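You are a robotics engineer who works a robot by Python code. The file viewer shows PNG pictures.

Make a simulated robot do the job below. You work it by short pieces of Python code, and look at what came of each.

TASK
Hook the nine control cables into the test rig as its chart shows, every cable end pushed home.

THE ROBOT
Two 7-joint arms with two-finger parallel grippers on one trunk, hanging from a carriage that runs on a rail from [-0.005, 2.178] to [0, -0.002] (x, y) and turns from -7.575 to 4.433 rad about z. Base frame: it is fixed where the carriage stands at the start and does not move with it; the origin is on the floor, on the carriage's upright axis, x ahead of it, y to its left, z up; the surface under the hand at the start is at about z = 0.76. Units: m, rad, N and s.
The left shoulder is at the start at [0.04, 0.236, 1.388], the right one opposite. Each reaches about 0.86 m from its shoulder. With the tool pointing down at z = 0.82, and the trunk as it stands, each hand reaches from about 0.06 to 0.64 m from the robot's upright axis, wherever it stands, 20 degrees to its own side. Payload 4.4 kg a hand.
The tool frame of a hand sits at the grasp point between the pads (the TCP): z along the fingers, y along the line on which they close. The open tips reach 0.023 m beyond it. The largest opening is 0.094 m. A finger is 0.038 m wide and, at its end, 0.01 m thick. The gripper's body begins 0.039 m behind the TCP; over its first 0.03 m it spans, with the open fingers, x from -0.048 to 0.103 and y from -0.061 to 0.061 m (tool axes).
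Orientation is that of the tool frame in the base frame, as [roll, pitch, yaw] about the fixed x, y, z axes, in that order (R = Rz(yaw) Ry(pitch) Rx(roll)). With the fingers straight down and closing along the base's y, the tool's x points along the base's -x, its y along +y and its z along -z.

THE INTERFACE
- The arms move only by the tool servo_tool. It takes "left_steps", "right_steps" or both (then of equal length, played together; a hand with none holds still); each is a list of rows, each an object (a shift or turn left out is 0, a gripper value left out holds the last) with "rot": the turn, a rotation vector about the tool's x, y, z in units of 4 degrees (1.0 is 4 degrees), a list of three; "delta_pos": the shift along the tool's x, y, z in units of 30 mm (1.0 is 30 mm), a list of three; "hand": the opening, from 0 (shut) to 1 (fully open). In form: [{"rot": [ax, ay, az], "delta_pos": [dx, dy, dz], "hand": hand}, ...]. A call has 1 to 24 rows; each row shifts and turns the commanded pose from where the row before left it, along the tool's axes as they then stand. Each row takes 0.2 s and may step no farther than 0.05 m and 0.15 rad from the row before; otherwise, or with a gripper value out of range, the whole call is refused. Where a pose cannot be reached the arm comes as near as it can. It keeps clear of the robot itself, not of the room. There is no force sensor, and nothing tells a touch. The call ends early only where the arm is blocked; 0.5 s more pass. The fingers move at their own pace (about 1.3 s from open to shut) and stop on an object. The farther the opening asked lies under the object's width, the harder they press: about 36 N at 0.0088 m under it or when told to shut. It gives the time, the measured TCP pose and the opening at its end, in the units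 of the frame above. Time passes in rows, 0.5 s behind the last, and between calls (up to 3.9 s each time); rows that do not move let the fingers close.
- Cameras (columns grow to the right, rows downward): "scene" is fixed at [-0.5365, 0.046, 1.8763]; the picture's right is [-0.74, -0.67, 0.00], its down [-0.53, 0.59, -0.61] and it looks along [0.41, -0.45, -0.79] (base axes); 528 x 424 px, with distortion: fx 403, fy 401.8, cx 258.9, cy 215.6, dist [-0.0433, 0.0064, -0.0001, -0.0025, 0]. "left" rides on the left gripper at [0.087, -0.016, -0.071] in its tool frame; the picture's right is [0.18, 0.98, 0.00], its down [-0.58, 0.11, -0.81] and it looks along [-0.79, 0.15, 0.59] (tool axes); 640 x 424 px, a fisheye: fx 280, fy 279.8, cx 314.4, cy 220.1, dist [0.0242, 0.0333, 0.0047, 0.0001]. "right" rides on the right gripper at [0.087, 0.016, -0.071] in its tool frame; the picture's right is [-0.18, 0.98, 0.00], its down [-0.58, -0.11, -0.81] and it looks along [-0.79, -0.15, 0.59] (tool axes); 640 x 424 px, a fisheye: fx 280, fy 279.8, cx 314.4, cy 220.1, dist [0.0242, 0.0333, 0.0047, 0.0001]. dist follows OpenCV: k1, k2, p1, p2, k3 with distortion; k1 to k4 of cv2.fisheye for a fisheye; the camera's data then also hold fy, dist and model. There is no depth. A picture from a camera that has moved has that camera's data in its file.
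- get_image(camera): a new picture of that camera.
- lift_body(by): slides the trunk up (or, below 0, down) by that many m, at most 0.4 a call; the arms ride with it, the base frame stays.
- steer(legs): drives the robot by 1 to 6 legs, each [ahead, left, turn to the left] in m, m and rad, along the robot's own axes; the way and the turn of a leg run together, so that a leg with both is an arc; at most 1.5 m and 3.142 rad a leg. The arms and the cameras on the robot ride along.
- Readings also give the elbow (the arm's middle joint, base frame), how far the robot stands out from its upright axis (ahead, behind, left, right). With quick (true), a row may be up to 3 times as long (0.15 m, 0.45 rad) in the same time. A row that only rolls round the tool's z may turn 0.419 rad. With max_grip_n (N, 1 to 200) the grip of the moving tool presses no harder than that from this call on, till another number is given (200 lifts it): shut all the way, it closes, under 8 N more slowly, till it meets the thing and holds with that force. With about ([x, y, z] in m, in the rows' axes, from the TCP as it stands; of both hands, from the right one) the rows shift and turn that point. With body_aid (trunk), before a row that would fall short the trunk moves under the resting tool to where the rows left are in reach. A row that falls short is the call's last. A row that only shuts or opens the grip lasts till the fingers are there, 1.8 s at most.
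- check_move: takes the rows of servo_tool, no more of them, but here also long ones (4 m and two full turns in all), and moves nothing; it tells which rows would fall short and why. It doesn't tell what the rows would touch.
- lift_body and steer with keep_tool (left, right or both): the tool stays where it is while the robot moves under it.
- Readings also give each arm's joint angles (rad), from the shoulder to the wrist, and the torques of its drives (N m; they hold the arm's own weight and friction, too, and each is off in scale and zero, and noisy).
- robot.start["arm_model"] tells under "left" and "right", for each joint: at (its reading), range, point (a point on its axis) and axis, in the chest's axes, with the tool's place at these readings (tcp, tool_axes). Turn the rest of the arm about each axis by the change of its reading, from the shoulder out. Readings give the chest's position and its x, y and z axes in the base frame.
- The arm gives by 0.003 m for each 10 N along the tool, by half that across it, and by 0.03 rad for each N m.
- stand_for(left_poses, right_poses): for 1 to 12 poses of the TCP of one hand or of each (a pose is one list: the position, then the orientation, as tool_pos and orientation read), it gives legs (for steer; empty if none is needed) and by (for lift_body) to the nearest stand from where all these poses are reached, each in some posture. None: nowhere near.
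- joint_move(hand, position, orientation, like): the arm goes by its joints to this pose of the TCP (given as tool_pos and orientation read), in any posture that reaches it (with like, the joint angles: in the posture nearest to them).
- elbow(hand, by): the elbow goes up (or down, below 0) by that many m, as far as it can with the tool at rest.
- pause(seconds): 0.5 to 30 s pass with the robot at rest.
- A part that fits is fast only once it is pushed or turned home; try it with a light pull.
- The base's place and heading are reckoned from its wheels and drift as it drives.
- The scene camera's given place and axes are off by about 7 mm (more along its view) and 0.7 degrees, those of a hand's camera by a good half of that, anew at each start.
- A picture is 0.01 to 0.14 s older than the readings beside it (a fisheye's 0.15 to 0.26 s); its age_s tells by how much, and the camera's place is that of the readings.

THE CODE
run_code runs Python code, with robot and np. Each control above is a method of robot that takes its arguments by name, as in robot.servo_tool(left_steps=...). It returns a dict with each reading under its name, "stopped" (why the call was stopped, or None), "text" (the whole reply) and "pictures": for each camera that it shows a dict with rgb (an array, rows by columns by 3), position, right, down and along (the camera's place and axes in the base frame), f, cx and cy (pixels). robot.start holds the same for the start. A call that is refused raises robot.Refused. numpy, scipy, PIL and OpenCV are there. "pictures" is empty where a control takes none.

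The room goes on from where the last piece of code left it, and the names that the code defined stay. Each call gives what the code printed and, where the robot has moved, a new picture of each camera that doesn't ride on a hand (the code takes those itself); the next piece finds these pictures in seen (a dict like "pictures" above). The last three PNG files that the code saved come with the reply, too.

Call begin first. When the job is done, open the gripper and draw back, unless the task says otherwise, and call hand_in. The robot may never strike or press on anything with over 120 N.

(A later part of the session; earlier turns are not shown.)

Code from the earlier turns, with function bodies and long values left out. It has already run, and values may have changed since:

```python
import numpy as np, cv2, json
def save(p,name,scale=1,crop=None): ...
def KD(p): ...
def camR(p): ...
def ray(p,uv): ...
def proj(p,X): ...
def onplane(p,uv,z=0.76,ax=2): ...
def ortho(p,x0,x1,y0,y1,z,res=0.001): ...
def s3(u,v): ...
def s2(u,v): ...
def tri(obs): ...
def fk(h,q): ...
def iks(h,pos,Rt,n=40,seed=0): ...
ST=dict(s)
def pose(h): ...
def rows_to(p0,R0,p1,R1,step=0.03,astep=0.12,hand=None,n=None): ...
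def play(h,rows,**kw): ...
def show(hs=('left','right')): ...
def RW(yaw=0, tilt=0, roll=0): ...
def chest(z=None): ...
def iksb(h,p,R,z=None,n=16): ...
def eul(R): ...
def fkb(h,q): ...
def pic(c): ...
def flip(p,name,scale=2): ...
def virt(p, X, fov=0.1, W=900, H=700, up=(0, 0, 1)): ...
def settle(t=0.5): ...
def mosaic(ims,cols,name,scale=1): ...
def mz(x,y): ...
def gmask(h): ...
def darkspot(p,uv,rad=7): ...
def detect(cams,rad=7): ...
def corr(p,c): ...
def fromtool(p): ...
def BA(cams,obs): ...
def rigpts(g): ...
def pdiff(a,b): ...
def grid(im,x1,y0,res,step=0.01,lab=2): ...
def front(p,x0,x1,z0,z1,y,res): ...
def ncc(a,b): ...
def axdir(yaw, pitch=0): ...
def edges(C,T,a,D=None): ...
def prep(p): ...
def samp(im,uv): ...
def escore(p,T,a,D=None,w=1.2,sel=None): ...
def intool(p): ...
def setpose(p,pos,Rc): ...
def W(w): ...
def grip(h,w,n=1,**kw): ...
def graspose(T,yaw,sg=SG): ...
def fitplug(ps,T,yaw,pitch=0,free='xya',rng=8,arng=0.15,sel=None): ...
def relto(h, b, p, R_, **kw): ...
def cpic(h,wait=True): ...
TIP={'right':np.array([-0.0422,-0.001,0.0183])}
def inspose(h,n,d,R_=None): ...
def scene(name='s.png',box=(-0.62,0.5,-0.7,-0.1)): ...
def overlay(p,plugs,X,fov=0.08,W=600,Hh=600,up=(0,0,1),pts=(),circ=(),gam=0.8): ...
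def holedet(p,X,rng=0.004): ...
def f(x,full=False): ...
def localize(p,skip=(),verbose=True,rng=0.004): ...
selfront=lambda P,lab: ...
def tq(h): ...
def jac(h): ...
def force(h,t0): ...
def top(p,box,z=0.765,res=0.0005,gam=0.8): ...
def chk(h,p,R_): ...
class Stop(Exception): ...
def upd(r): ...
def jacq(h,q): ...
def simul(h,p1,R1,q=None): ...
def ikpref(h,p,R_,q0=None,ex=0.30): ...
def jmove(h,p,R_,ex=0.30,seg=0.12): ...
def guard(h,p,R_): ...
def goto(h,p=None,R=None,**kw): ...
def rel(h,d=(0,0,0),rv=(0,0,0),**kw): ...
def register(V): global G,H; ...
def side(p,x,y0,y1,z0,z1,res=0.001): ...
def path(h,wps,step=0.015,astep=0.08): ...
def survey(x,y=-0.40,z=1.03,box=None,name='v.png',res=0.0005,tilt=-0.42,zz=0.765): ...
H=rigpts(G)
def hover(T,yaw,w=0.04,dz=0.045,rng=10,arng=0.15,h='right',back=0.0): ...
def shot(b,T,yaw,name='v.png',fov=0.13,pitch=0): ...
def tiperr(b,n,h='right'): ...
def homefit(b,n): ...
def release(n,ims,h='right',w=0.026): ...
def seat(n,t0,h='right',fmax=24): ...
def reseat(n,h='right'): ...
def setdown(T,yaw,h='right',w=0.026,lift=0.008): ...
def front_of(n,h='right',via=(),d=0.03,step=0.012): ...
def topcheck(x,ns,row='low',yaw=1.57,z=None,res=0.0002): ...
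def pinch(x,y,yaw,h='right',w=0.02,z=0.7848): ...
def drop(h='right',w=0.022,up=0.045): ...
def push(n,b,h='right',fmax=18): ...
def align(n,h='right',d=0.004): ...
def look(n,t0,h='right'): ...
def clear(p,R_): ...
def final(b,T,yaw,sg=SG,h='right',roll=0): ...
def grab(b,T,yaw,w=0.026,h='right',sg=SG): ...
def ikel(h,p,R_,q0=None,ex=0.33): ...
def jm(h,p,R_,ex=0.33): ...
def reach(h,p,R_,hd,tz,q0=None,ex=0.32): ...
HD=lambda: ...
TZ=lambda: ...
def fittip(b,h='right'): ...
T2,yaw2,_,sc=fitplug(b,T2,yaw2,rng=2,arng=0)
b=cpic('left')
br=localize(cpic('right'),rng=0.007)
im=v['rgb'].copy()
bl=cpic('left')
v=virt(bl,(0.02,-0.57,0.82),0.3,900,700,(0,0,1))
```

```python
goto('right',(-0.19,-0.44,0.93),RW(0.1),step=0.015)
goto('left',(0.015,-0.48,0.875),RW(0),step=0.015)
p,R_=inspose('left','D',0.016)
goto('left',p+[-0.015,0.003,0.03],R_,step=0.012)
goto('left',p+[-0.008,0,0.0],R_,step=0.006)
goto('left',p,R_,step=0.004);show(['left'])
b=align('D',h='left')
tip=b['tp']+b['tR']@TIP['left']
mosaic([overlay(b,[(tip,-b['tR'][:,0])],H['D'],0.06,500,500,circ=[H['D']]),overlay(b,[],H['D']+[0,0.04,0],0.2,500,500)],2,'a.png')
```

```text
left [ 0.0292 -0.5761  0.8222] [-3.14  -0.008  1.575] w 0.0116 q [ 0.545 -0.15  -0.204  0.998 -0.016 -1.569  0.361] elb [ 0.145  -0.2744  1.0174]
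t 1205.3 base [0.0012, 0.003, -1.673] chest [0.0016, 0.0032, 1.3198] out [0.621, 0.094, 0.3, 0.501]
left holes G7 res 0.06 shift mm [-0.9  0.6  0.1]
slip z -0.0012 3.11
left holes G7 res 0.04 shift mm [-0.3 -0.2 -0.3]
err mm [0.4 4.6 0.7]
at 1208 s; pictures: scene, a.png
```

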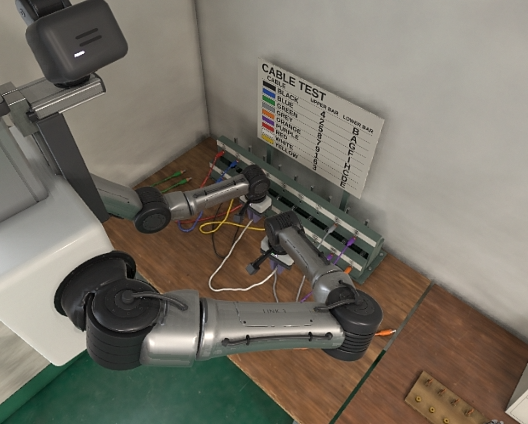

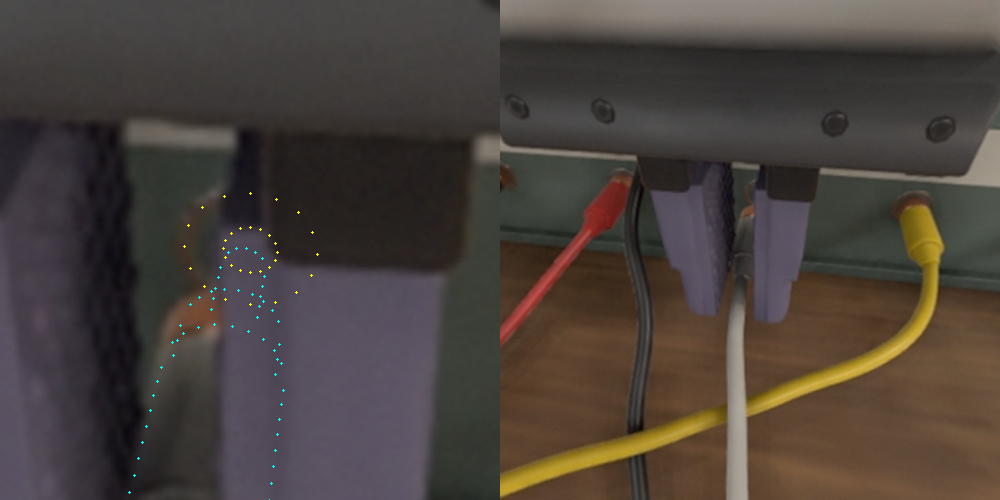

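```python
ims=push('D',b,h='left',fmax=20)
grip('left',0.024,2);settle();rel('left',(0,0.022,0.002),step=0.005)
release('D',ims,h='left',w=0.024);show(['left'])
```

```text
tip [ 0.1 -4.6  0.4] F [ 0.2 -5.7  0.3]
  tip [ -0.5 -14.6   0.6] F [  1.  -13.5  -2.6]
  tip [ -0.4 -14.8   0.6] F [ -0.2 -15.5  -1.2]
  tip [ -0.4 -14.6  -0.1] F [ -0.4 -21.3  -3.6]
slip [-0.0034  2.5933]
  tip [ -0.5 -14.8   0.2] F [ 0.1 -4.4  4.7]
D depth by picture (np.float64(13.8), np.float64(3.91))
left [ 0.0307 -0.54    0.9224] [3.137 0.007 1.576] w 0.0246 q [ 0.456 -0.157 -0.229  1.447 -0.045 -1.92   0.368] elb [ 0.1453 -0.2449  1.0012]
t 1224.8 base [0.0012, 0.003, -1.673] chest [-0.0002, 0.0008, 1.3189] out [0.585, 0.094, 0.3, 0.501]
at 1225 s; pictures: scene, i.png
```

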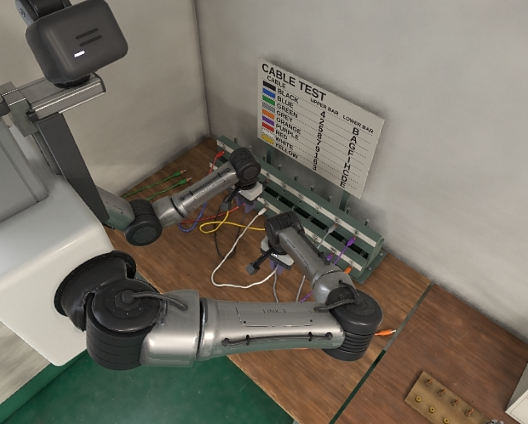

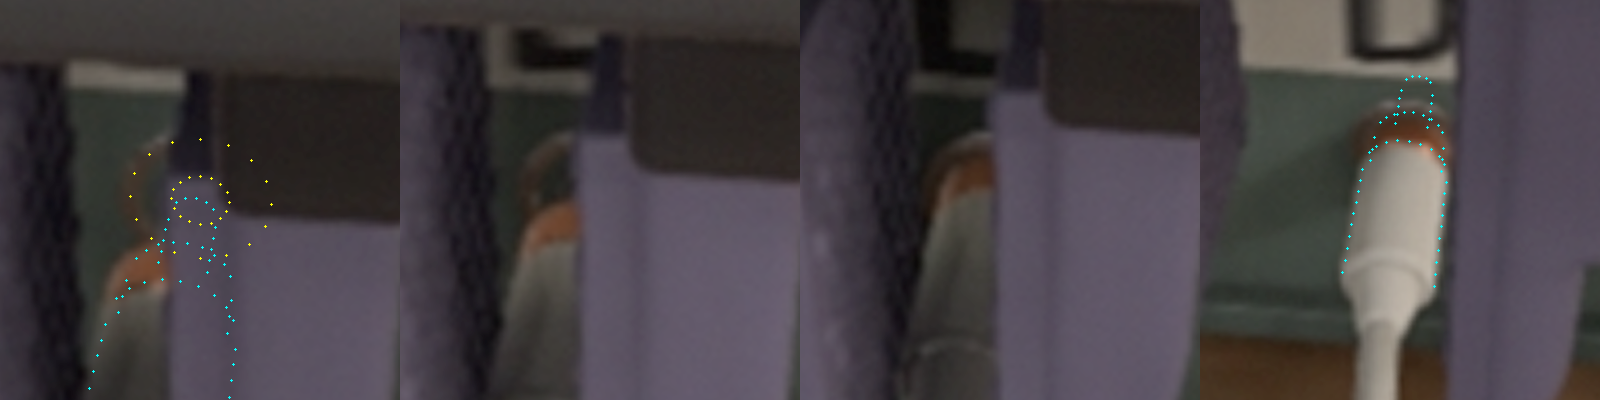

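```python
goto('left',(0.10,-0.47,0.92),RW(0,0.1),step=0.02)
jm('left',(0.20,-0.45,0.92),RW(-0.1,0.15),ex=0.28)
upd(robot.steer(legs=[[0,0,-1.54-HD()]],keep_tool='right'));show()
print(reach('right',(-0.077,-0.665,0.904),RW(0),HD(),TZ()))
front_of('6',via=[((-0.085,-0.51,0.915),RW(0))])
b=align('6');ims=push('6',b);release('6',ims)
```

```text
[ 0.2004 -0.4494  0.9209] [ 0.286 -0.134  0.958] [ 0.09  0.18 -0.11  1.99  0.18 -1.91  0.18]
left [ 0.2593 -0.4196  0.9188] [-3.14   0.149  1.608] w 0.0246 q [ 0.094  0.178 -0.106  1.984  0.182 -1.908  0.187] elb [ 0.2992 -0.096   0.9592]
right [-0.1904 -0.4393  0.9288] [ 3.141 -0.002  1.681] w 0.0115 q [ 1.178  0.791 -1.749  1.902  1.143 -1.244  1.129] elb [-0.4707 -0.3151  1.2083]
t 1229.3 base [-0.0014, 0.0035, -1.535] chest [0.0002, 0.0022, 1.3212] out [0.485, 0.094, 0.358, 0.552]
(array([ 1.18,  0.07, -1.57,  0.58,  1.37, -1.24,  0.58]), np.float64(0.0), array([-0.22, -0.39,  1.18]))
right holes G5 res 0.04 shift mm [-0.2  0.6 -0.1]
slip z -0.0008 2.89
right holes G57 res 0.05 shift mm [-0.1 -0.5  0.6]
err mm [ 0.2  4.8 -1.5]
err mm [-0.5  4.3  0.3]
  tip [-0.2 -4.8 -1.4] F [ 0.4 -4.1  2.8]
  tip [ -0.2 -14.1  -1.4] F [  0.5 -13.    1.4]
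  tip [ -0.2 -14.9  -1.4] F [  0.5 -14.7   0.2]
  tip [ -0.2 -14.9  -1.4] F [  1.9 -22.4  -1.8]
slip [0.0008 2.393 ]
  tip [ -0.2 -14.8  -1. ] F [ 0.6 -2.   5.1]
6 depth by picture (np.float64(12.8), np.float64(3.85))
at 1253 s; pictures: scene, i.png
```

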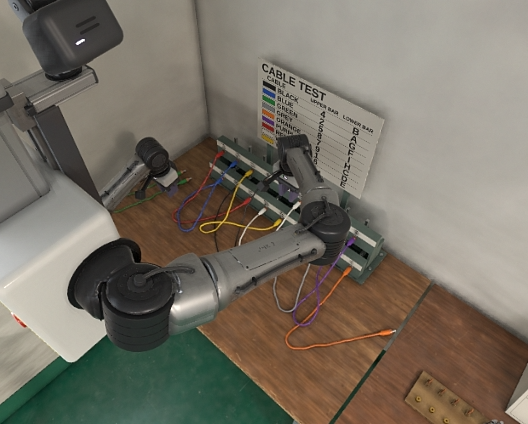

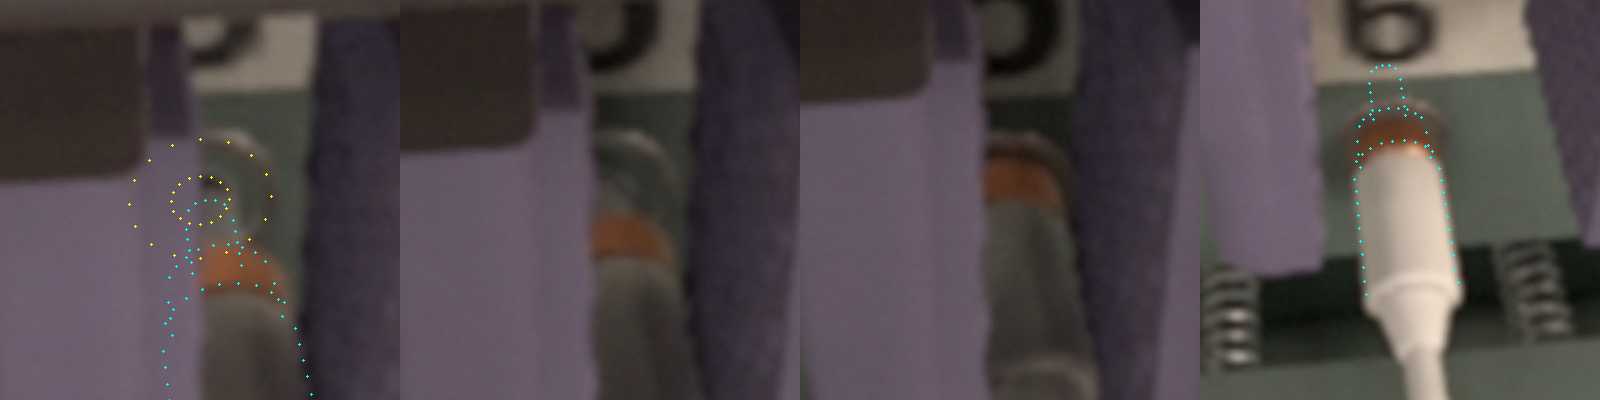

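```python
goto('right',(-0.08,-0.50,1.02),RW(0),hand=1.0)
b=survey(-0.05,y=-0.37,z=1.02,name='v.png',box=(-0.3,0.3,-0.66,-0.2),tilt=-0.35,res=0.0006)
goto('right',(-0.20,-0.40,1.0),RW(0))
print(reach('left',(0.366,-0.54,0.7855),RW(-0.22),HD(),TZ()))
b,T,yaw=hover((0.357,-0.581),-0.22,h='left');shot(b,T,yaw,'h.png');show(['left'])
```

```text
(array([ 0.47,  0.21, -0.03,  1.  ,  0.2 , -1.47, -0.34]), np.float64(0.0), array([ 0.32, -0.22,  1.01]))
plug [ 0.3574 -0.58    0.768 ] -0.244 score 3.75
left [ 0.3659 -0.5433  0.8301] [ 3.141 -0.006  1.351] w 0.0407 q [ 0.469  0.302 -0.152  1.143  0.335 -1.592 -0.244] elb [ 0.3479 -0.2201  1.0176]
t 1262.0 base [-0.0014, 0.0035, -1.535] chest [0.0003, 0.0012, 1.3225] out [0.606, 0.094, 0.407, 0.578]
at 1262 s; pictures: scene, v.png, h.png
```

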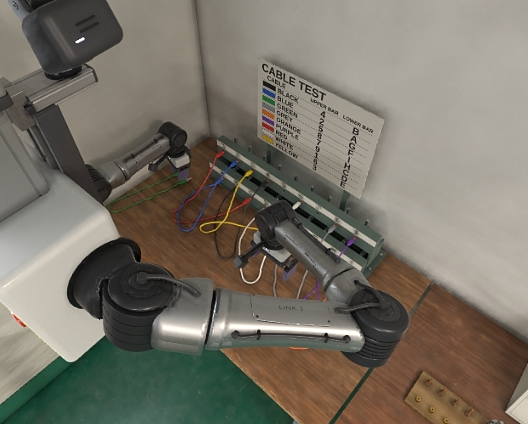

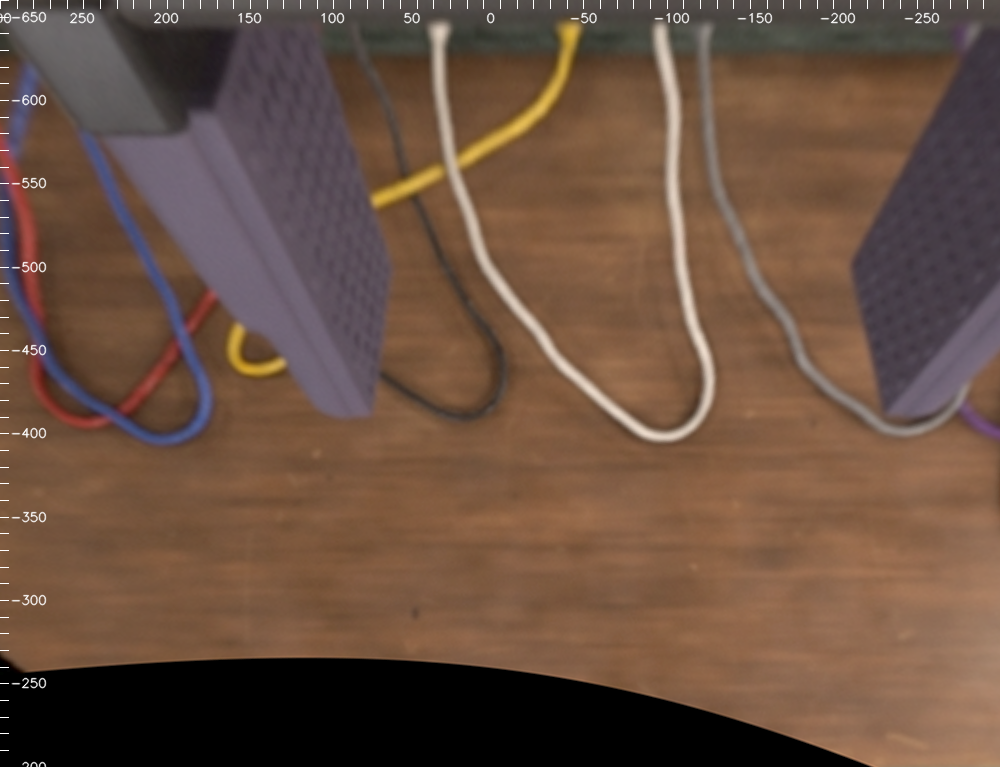

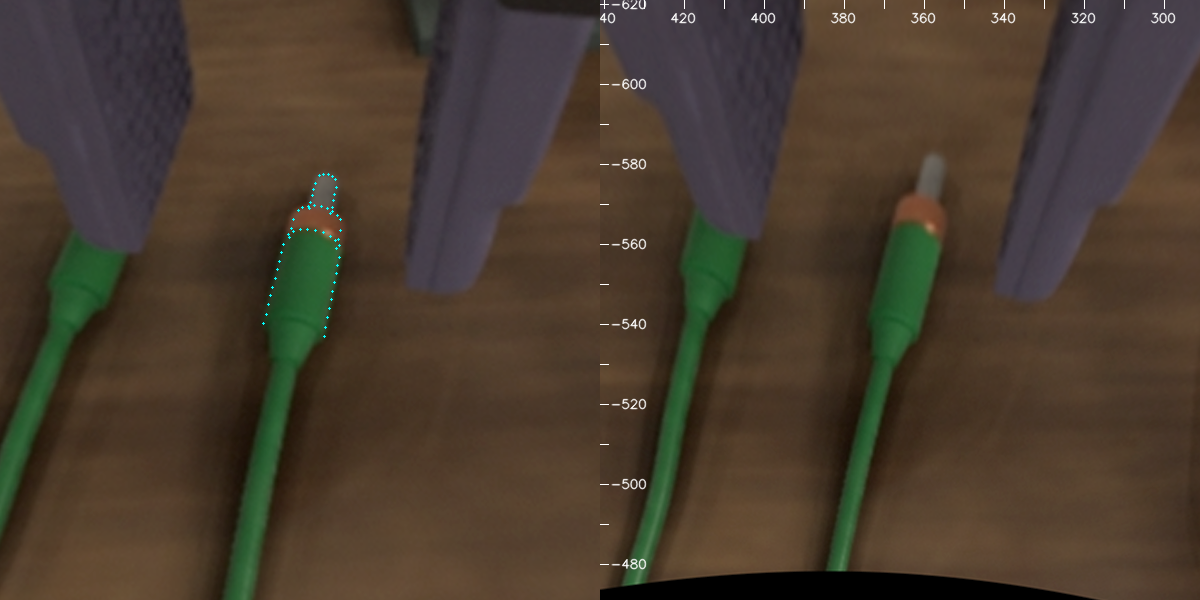

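```python
grab(b,T,yaw,h='left')
rel('left',(0,0,0.04),step=0.012)
goto('left',(0.35,-0.48,0.89),RW(-0.35),step=0.012)
goto('left',(0.27,-0.41,0.89),RW(-0.7),step=0.012)
goto('left',(0.18,-0.35,0.86),RW(-1.1),step=0.012)
goto('left',(0.135,-0.34,0.82),RW(-1.15),step=0.012);show(['left'])
b=cpic('left');save(top(b,(0.0,0.35,-0.45,-0.18),0.78,0.0004),'v.png')
```

```text
mid [ 0.356  -0.5796  0.768 ] -0.254 3.09
in tool [-0.0429 -0.      0.0191] yaw err 0.002 z 0.7872 F [0.8 0.4 0.1] score 3.12
alt pitch -0.16 2.68
width 0.0113 slip [0.0038 2.8893]
Traceback (most recent call last):
  File "code150", line 1, in <module>
    grab(b,T,yaw,h='left')
    ~~~~^^^^^^^^^^^^^^^^^^
  File "code110", line 15, in grab
    final(b,T2,yaw2,sg,h)
    ~~~~~^^^^^^^^^^^^^^^^
  File "code110", line 10, in final
    if not 0.0095<wd<0.0135 or sl[1]<2.2 or abs(sl[0])>0.0025: raise Stop('odd grip')
                                                               ^^^^^^^^^^^^^^^^^^^^^^
Stop: odd grip
at 1268 s; pictures: scene, g.png
```

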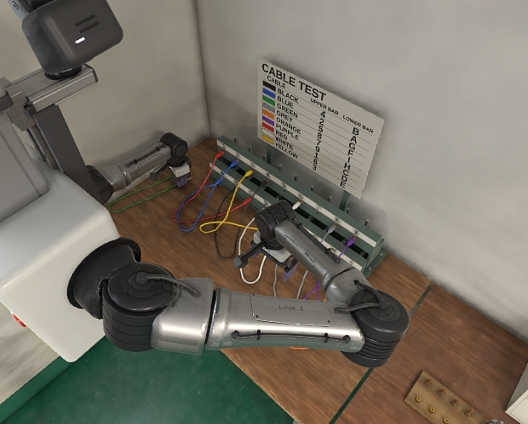

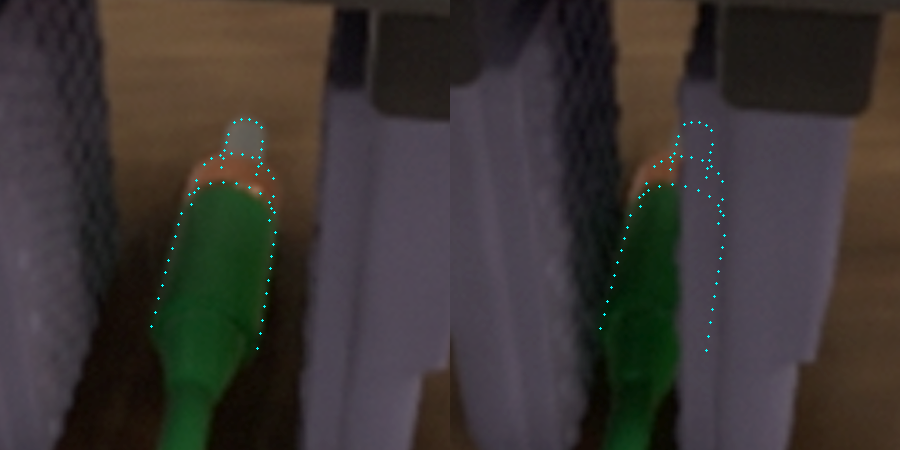

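```python
rel('left',(0,0,0.04),step=0.012)
goto('left',(0.35,-0.48,0.89),RW(-0.35),step=0.012)
goto('left',(0.27,-0.41,0.89),RW(-0.7),step=0.012)
goto('left',(0.18,-0.35,0.86),RW(-1.1),step=0.012)
goto('left',(0.135,-0.34,0.82),RW(-1.15),step=0.012);show(['left'])
b=cpic('left');save(top(b,(0.0,0.35,-0.45,-0.18),0.795,0.0004),'v.png')
```

```text
left [ 0.1383 -0.3388  0.8203] [-3.14   0.003  0.415] w 0.0113 q [ 0.052  0.288 -0.618  1.869  0.271 -1.733 -0.513] elb [ 0.3282 -0.0692  0.9571]
t 1277.5 base [-0.0014, 0.0035, -1.535] chest [0.0001, 0.003, 1.3213] out [0.445, 0.094, 0.398, 0.578]
at 1278 s; pictures: scene, v.png
```

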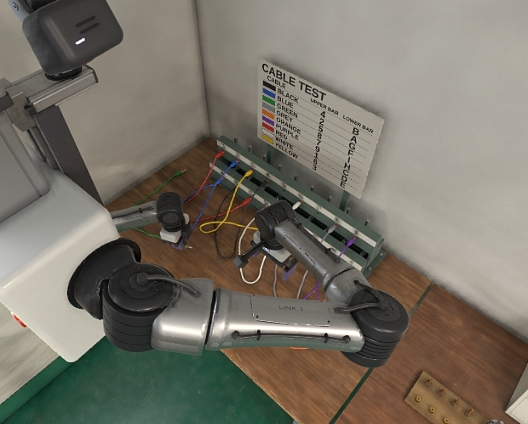

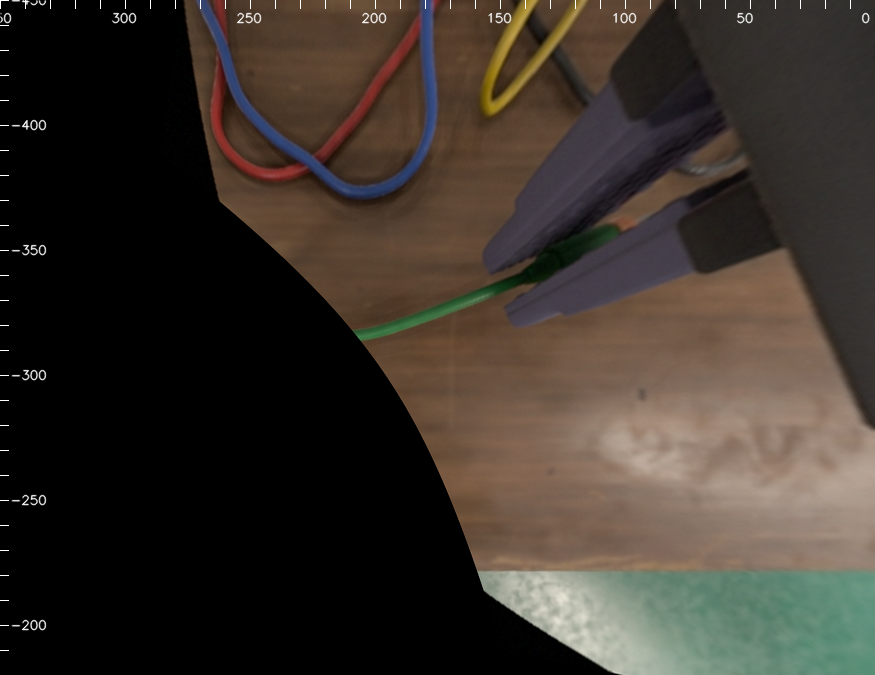

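```python
setdown((0.07,-0.36),-1.2,h='left')
goto('left',(0.2,-0.36,0.90),RW(-0.7,0.1),step=0.02)
goto('left',(0.36,-0.43,0.90),RW(-0.1,0.05),hand=W(0.07),step=0.02);show(['left'])
b=cpic('left');save(top(b,(0.25,0.5,-0.66,-0.36),0.768,0.0004),'v.png')
```

```text
left [ 0.3616 -0.4301  0.8978] [-3.138  0.055  1.475] w 0.0704 q [ 0.133  0.333  0.017  1.794  0.358 -1.866 -0.065] elb [ 0.3607 -0.1054  0.9732]
t 1287.2 base [-0.0014, 0.0035, -1.535] chest [-0.0, 0.0029, 1.3219] out [0.49, 0.094, 0.421, 0.578]
at 1288 s; pictures: scene, v.png
```

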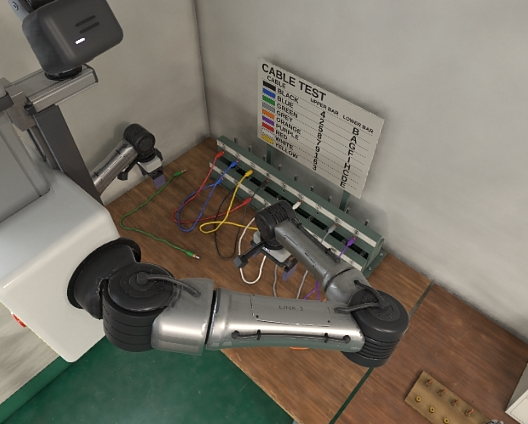

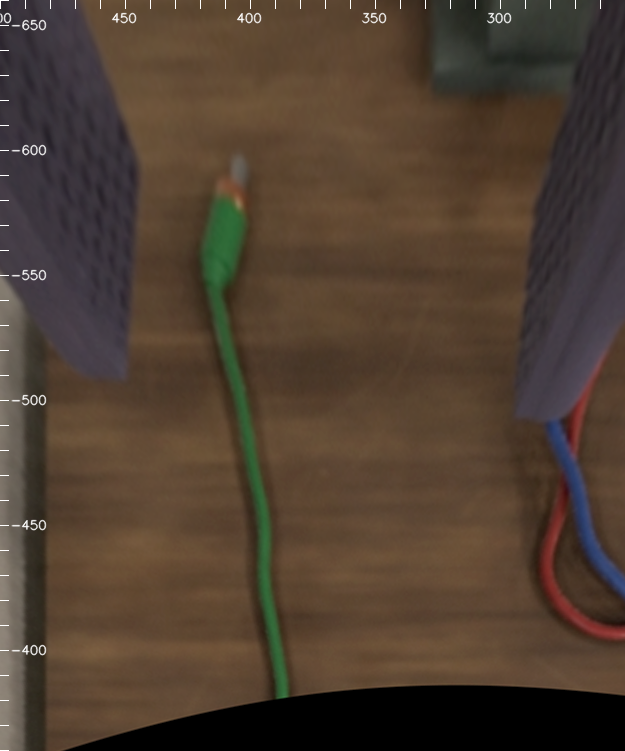

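```python
def fittip(b,h='right',rng=0.003):
    q=intool(b);a=np.array([-1.,0,0])
    if h=='right': sel=lambda P,lab:(lab>=3)&(np.abs(P[:,1]+0.001)<0.0035)
    else: sel=lambda P,lab:(lab>=3)&(P[:,1]>0.0012)&(P[:,1]<0.0052)
    ds=np.arange(-rng,rng+0.0001,0.0002);s_=[escore(q,TIP[h]+[0,0,d],a,sel=sel) for d in ds];return ds[int(np.argmax(s_))],max(s_)
goto('left',(0.39,-0.52,0.87),RW(-0.15),hand=W(0.034),step=0.015);print(ST['left_elbow'])
b,T,yaw=hover((0.404,-0.595),-0.22,h='left',w=0.034);shot(b,T,yaw,'h.png');show(['left'])
grab(b,T,yaw,h='left')
```

```text
[0.3643, -0.1939, 1.0118]
plug [ 0.4043 -0.5942  0.768 ] -0.232 score 3.7
left [ 0.4134 -0.5524  0.8282] [3.138 0.002 1.353] w 0.0342 q [ 0.524  0.344 -0.113  1.019  0.351 -1.538 -0.333] elb [ 0.3644 -0.2316  1.0303]
t 1291.7 base [-0.0014, 0.0035, -1.535] chest [-0.0001, 0.003, 1.3219] out [0.617, 0.094, 0.449, 0.578]
mid [ 0.4034 -0.5944  0.768 ] -0.236 3.23
in tool [-0.0425 -0.001   0.0165] yaw err 0.004 z 0.7845 F [ 0.7 -1.6 -2.8] score 3.03
alt pitch 0.02 2.56
width 0.0114 slip [-0.0004  3.057 ]
at 1298 s; pictures: scene, h.png, g.png
```

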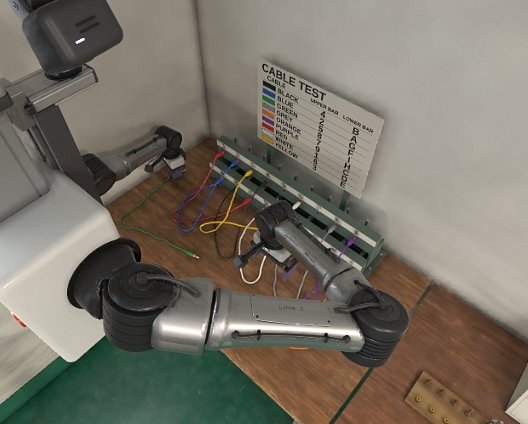

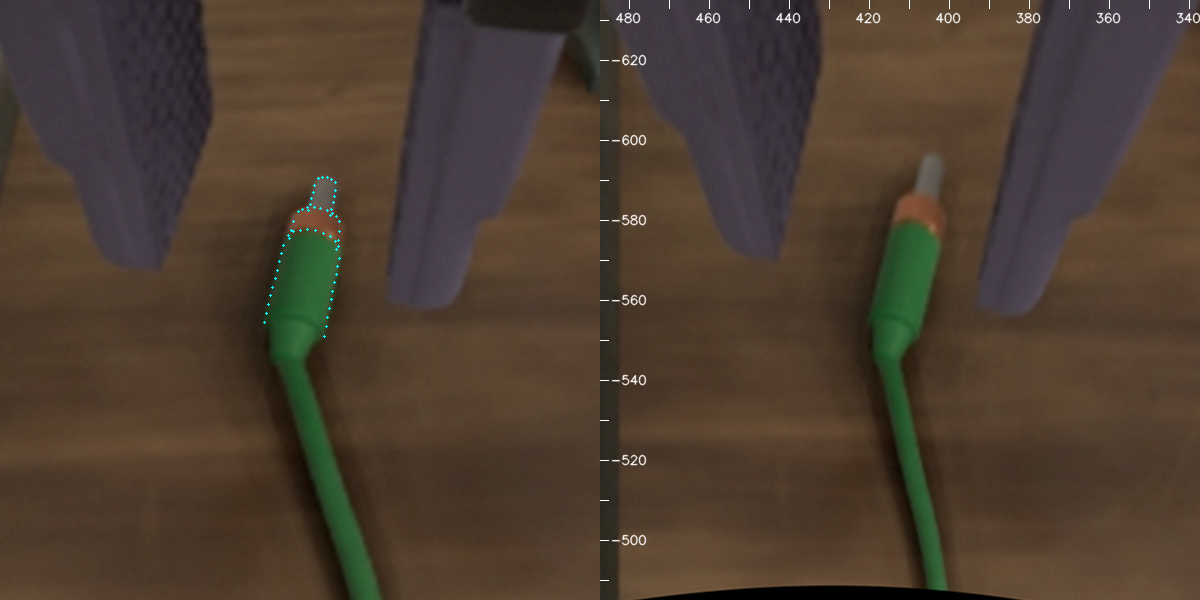

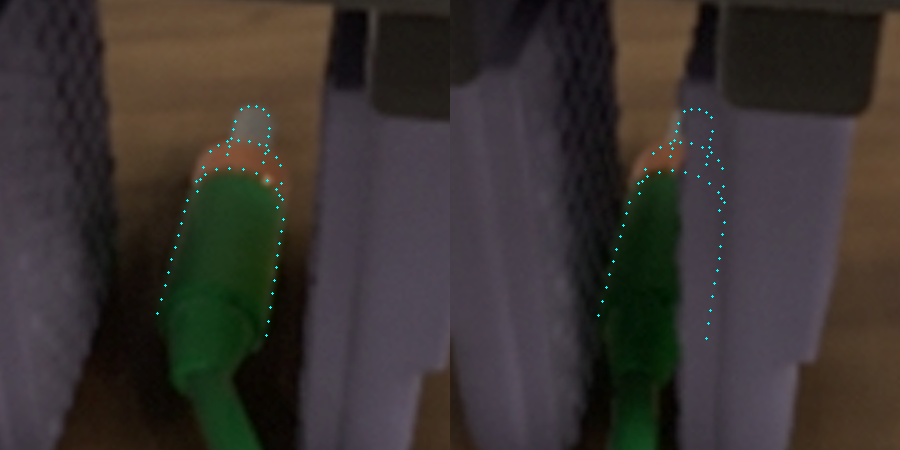

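```python
rel('left',(0,0,0.03),step=0.012);rel('left',(-0.025,0.015,0.01),step=0.012)
goto('right',(-0.06,-0.37,0.95),RW(-0.6))
goto('right',(0.07,-0.35,0.88),RW(-1.15),hand=W(0.05));b=cpic('right');show(['right'])
save(top(b,(-0.05,0.2,-0.45,-0.25),0.768,0.0003),'v.png')
b,T,yaw=hover((0.07,-0.36),-1.2,rng=14);shot(b,T,yaw,'h.png');show(['right'])
```

```text
right [ 0.07   -0.3492  0.8815] [ 3.138 -0.005  0.431] w 0.0499 q [ 0.876  0.168 -1.607  1.698  0.869 -1.511  2.737] elb [-0.2553 -0.333   1.0807]
t 1304.4 base [-0.0014, 0.0035, -1.535] chest [-0.0002, 0.0017, 1.3229] out [0.602, 0.094, 0.426, 0.32]
plug [ 0.0701 -0.3577  0.768 ] -1.366 score 4.35
right [ 0.1089 -0.3456  0.8306] [-3.141  0.007  0.37 ] w 0.0401 q [ 0.805  0.042 -1.63   1.477  0.81  -1.44   2.745] elb [-0.2139 -0.3118  1.0572]
t 1306.9 base [-0.0014, 0.0035, -1.535] chest [-0.0003, 0.0022, 1.3208] out [0.602, 0.094, 0.426, 0.298]
at 1307 s; pictures: scene, v.png, h.png
```

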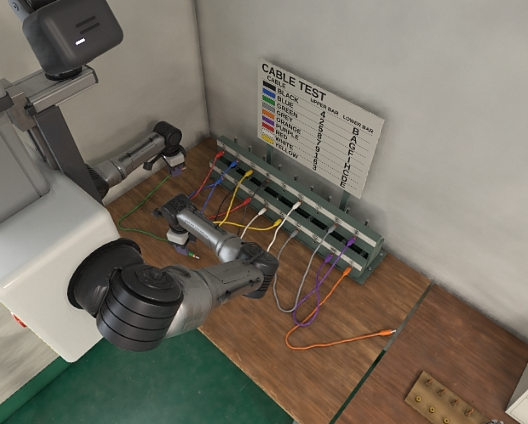

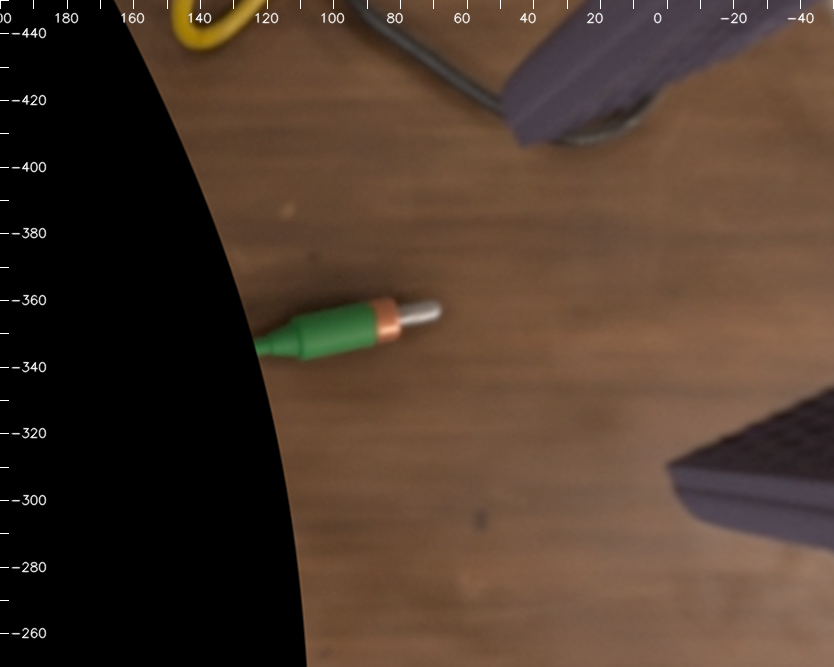

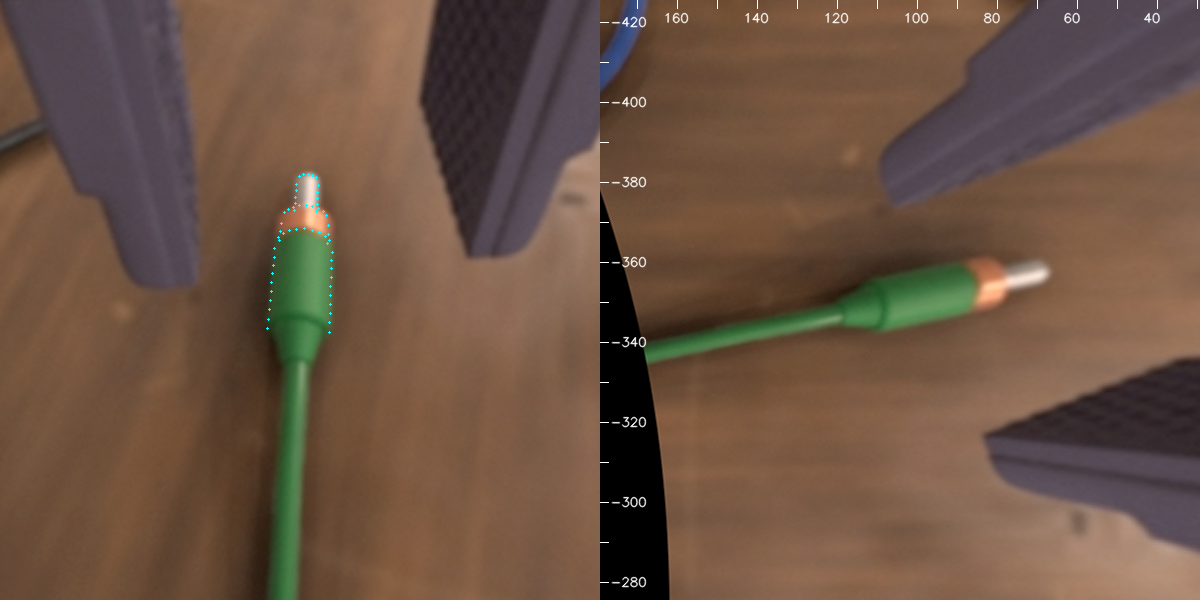

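```python
grab(b,T,yaw,sg=0.045);show(['right'])
```

```text
mid [ 0.0701 -0.3569  0.768 ] -1.378 3.72
in tool [-0.0447 -0.0001  0.0183] yaw err -0.006 z 0.7863 F [-0.8 -0.5 -0.7] score 3.61
alt pitch 0.01 3.6
width 0.0117 slip [-0.0002  3.6682]
right [ 0.1125 -0.3487  0.7864] [3.139 0.002 0.192] w 0.0117 q [ 0.682  0.003 -1.548  1.319  0.693 -1.388  2.8  ] elb [-0.1945 -0.284   1.032 ]
t 1313.3 base [-0.0014, 0.0035, -1.535] chest [-0.0003, 0.0022, 1.3211] out [0.602, 0.094, 0.426, 0.292]
at 1313 s; pictures: scene, g.png
```

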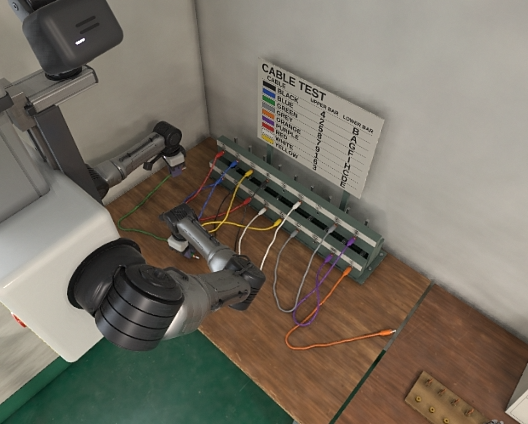

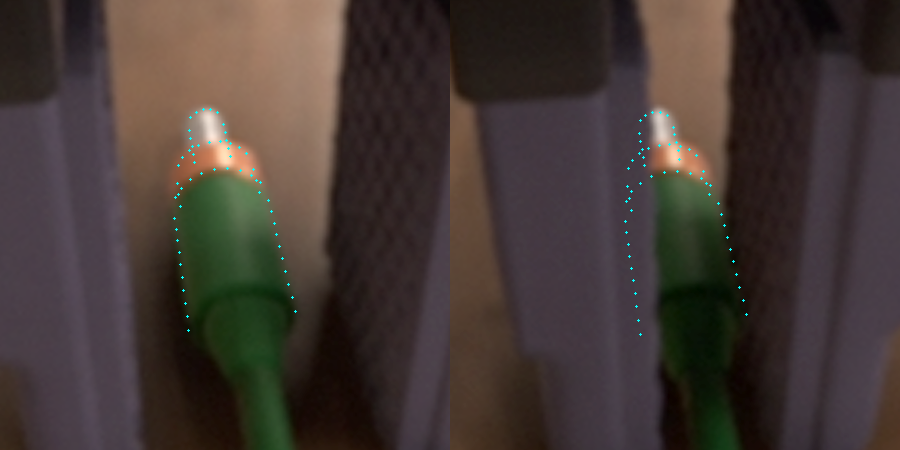

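```python
rel('right',(0,0,0.04),step=0.012)
goto('right',(0.09,-0.345,0.88),RW(-1.0),step=0.015)
goto('left',(0.35,-0.44,0.90),RW(-0.1),step=0.015)
goto('right',(-0.02,-0.36,0.89),RW(-0.6),step=0.015)
goto('left',(0.22,-0.39,0.90),RW(-0.1,0.05),step=0.015);print(ST['left_elbow'])
goto('right',(-0.165,-0.41,0.89),RW(0),step=0.015)
goto('left',(0.07,-0.45,0.91),RW(0,0.05),step=0.015);show()
print(reach('right',(-0.181,-0.615,0.824),RW(0),HD(),TZ()))
for hd in (-1.535,-1.7,-1.8): print(hd,reach('left',(-0.007,-0.665,0.904),RW(0),hd,TZ()))
goto('right',(-0.165,-0.49,0.86),RW(0),step=0.015)
p,R_=inspose('right','G',0.03);goto('right',p+[0.012,0,0.0],R_,step=0.012)
goto('right',p,R_,step=0.006)
b=align('G')
tip=b['tp']+b['tR']@TIP['right']
mosaic([overlay(b,[(tip,-b['tR'][:,0])],H['G'],0.06,500,500,circ=[H['G']]),overlay(b,[],H['G']+[0,0.04,0],0.2,500,500)],2,'a.png')
```

```text
[0.2865, -0.0797, 0.9522]
left [ 0.0708 -0.4472  0.9096] [-3.141  0.049  1.571] w 0.0114 q [ 0.244 -0.119 -0.389  1.714 -0.037 -1.937  0.36 ] elb [ 0.1839 -0.1498  0.9705]
right [-0.1668 -0.4125  0.8926] [3.141 0.002 1.574] w 0.0117 q [ 0.986  0.744 -1.628  1.906  0.998 -1.302  1.283] elb [-0.4563 -0.2993  1.1584]
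t 1328.5 base [-0.0014, 0.0035, -1.535] chest [0.0007, 0.0018, 1.3219] out [0.498, 0.094, 0.298, 0.533]
(array([ 1.01,  0.34, -1.49,  0.85,  1.23, -1.14,  0.59]), np.float64(0.0), array([-0.32, -0.36,  1.13]))
-1.535 (array([ 1.14, -0.29, -1.11,  0.18,  0.92, -1.24,  0.45]), np.float64(0.0208), array([ 0.11, -0.36,  1.19]))
-1.7 (array([ 0.92, -0.17, -0.23,  0.57,  0.08, -1.49,  0.4 ]), np.float64(0.0), array([ 0.12, -0.37,  1.12]))
-1.8 (array([ 0.8 , -0.07, -0.18,  0.82,  0.08, -1.61,  0.41]), np.float64(0.0), array([ 0.12, -0.36,  1.08]))
right holes 5 res 0.01 shift mm [-0.2 -0.1 -0.4]
slip z 0.0 3.18
right holes 5 res 0.01 shift mm [0.4 0.4 0.5]
err mm [ 1.9  4.5 -0.9]
err mm [0.1 5.  0.4]
at 1338 s; pictures: scene, a.png
```

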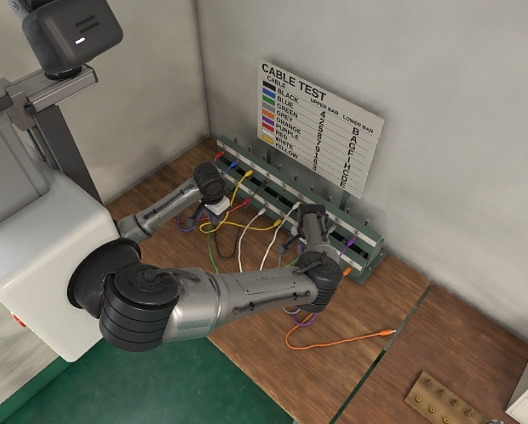

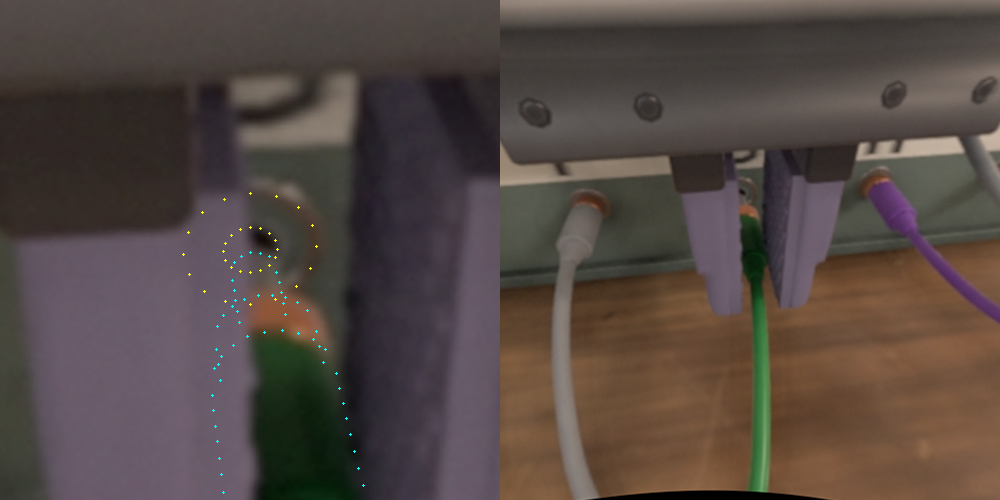

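```python
ims=push('G',b,fmax=20)
grip('right',0.024,2);settle();rel('right',(0,0.022,0.002),step=0.005)
release('G',ims,w=0.024);show()
```

```text
no holes
  tip [ 0.6 -4.9 -0.4] F [ 2.1 -5.2 -0.5]
no holes
  tip [ -0.1 -13.8  -0.5] F [  1.2 -13.2  -2.9]
no holes
  tip [ -0.2 -14.3  -0.4] F [  0.4 -15.1  -2.2]
no holes
  tip [ -0.2 -14.3  -0.5] F [  0.  -18.7  -3.7]
no holes
  tip [ -0.4 -14.6  -0.5] F [  1.7 -23.7  -4.2]
slip [0.0004 2.6757]
no holes
  tip [  0.3 -14.1  -0.7] F [ 1.2 -4.1  2.5]
G depth by picture (np.float64(12.6), np.float64(4.61))
left [ 0.0694 -0.4479  0.9098] [-3.141  0.052  1.568] w 0.0114 q [ 0.244 -0.119 -0.389  1.719 -0.035 -1.943  0.358] elb [ 0.184  -0.1497  0.965 ]
right [-0.1812 -0.5435  0.9218] [ 3.141 -0.004  1.57 ] w 0.0246 q [ 1.129  0.63  -1.569  1.506  1.225 -1.299  0.955] elb [-0.4192 -0.3419  1.1815]
t 1355.1 base [-0.0014, 0.0035, -1.535] chest [0.0001, 0.0019, 1.3207] out [0.594, 0.094, 0.298, 0.5]
at 1355 s; pictures: scene, i.png
```

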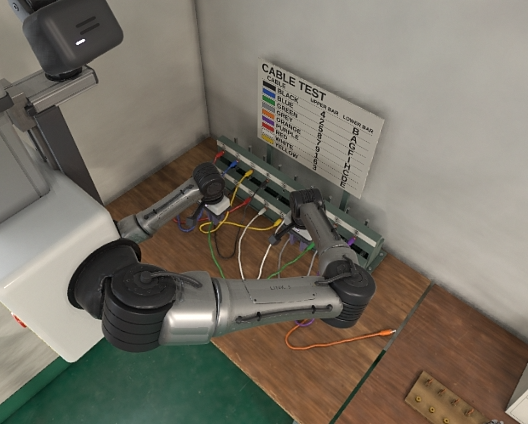

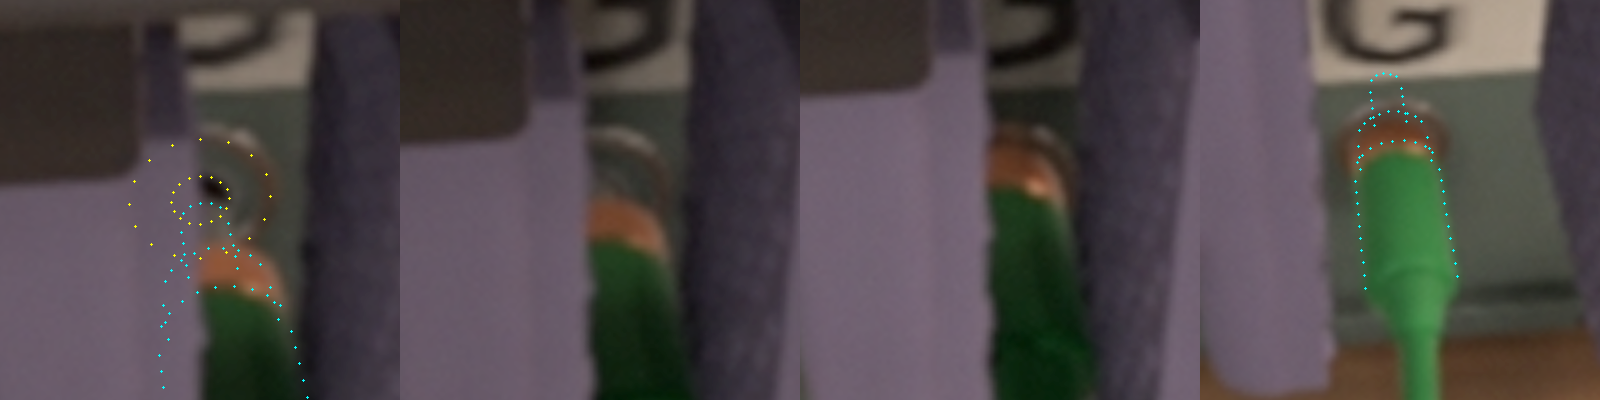

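```python
goto('right',(-0.19,-0.50,0.98),RW(0),step=0.02)
goto('right',(-0.30,-0.44,1.0),RW(0))
upd(robot.steer(legs=[[0,0,-1.78-HD()]],keep_tool='left'));show()
goto('left',(0.0,-0.52,0.915),RW(0),step=0.015)
p,R_=inspose('left','5',0.03);goto('left',p,R_,step=0.012);show(['left'])
b=align('5',h='left')
tip=b['tp']+b['tR']@TIP['left']
mosaic([overlay(b,[(tip,-b['tR'][:,0])],H['5'],0.06,500,500,circ=[H['5']]),overlay(b,[],H['5']+[0,0.04,0],0.2,500,500)],2,'a.png')
```

```text
left [ 0.0688 -0.4476  0.9109] [-3.139  0.051  1.562] w 0.0114 q [ 0.124 -0.009 -0.195  1.909 -0.003 -1.983  0.405] elb [ 0.1947 -0.1622  0.9547]
right [-0.4003 -0.351   1.    ] [-3.14   0.005  1.323] w 0.0246 q [ 1.148  1.093 -1.532  2.007  1.241 -1.351  0.976] elb [-0.5863 -0.0929  1.2419]
t 1360.5 base [-0.0001, 0.002, -1.792] chest [-0.0002, 0.0022, 1.3226] out [0.486, 0.094, 0.292, 0.623]
left [-0.0058 -0.6093  0.9034] [ 3.14  -0.006  1.574] w 0.0114 q [ 0.609 -0.105 -0.162  1.14   0.007 -1.761  0.415] elb [ 0.1272 -0.3107  1.0346]
t 1364.5 base [-0.0001, 0.002, -1.792] chest [-0.0003, 0.0021, 1.3226] out [0.648, 0.094, 0.297, 0.623]
left holes 7 res 0.01 shift mm [-0.5  0.3  0. ]
slip z -0.0006 3.34
left holes 7 res 0.01 shift mm [-0.7  0.8 -0.3]
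err mm [-1.2  4.6 -0.3]
err mm [-1.6  4.3  0.2]
err mm [0.7 5.2 0.5]
at 1370 s; pictures: scene, a.png
```

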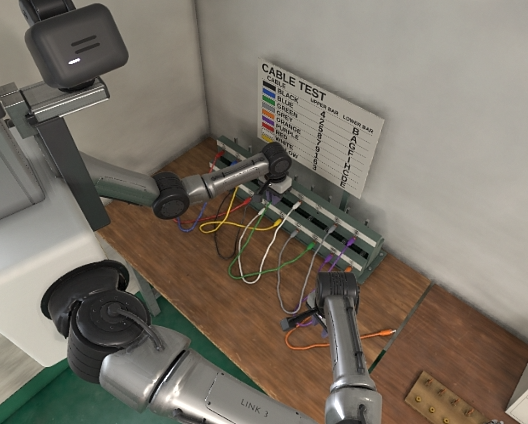

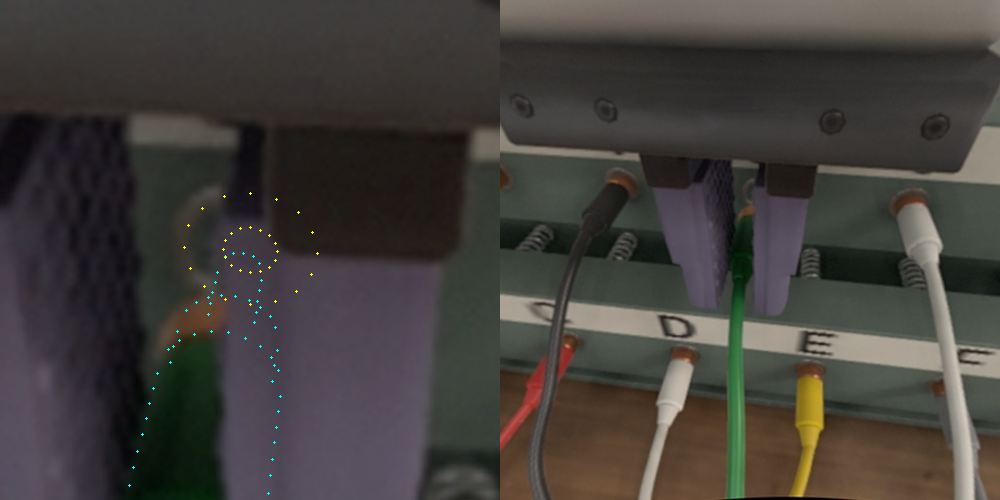

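```python
ims=push('5',b,h='left',fmax=20);release('5',ims,h='left');show()
```

```text
tip [-0.  -7.6  0. ] F [ 1.5 -5.3 -2.5]
  tip [ -0.3 -14.1   0. ] F [  1.6 -15.9  -4.9]
  tip [ -0.3 -14.1  -0. ] F [  0.4 -23.6  -5.9]
slip [0.0002 2.5908]
  tip [ -0.2 -14.1  -0.2] F [ 2.1 -5.8  3.6]
5 depth by picture (np.float64(13.0), np.float64(4.44))
left [-0.0054 -0.6138  0.9942] [3.14  0.    1.563] w 0.0256 q [ 0.679 -0.108 -0.155  1.304  0.014 -1.991  0.407] elb [ 0.1218 -0.3294  1.0524]
right [-0.4    -0.3516  0.9988] [-3.14   0.005  1.323] w 0.0246 q [ 1.148  1.093 -1.532  2.007  1.241 -1.351  0.976] elb [-0.5849 -0.0966  1.2415]
t 1382.7 base [-0.0001, 0.002, -1.792] chest [-0.0003, 0.0024, 1.3228] out [0.652, 0.094, 0.298, 0.623]
at 1383 s; pictures: scene, i.png
```

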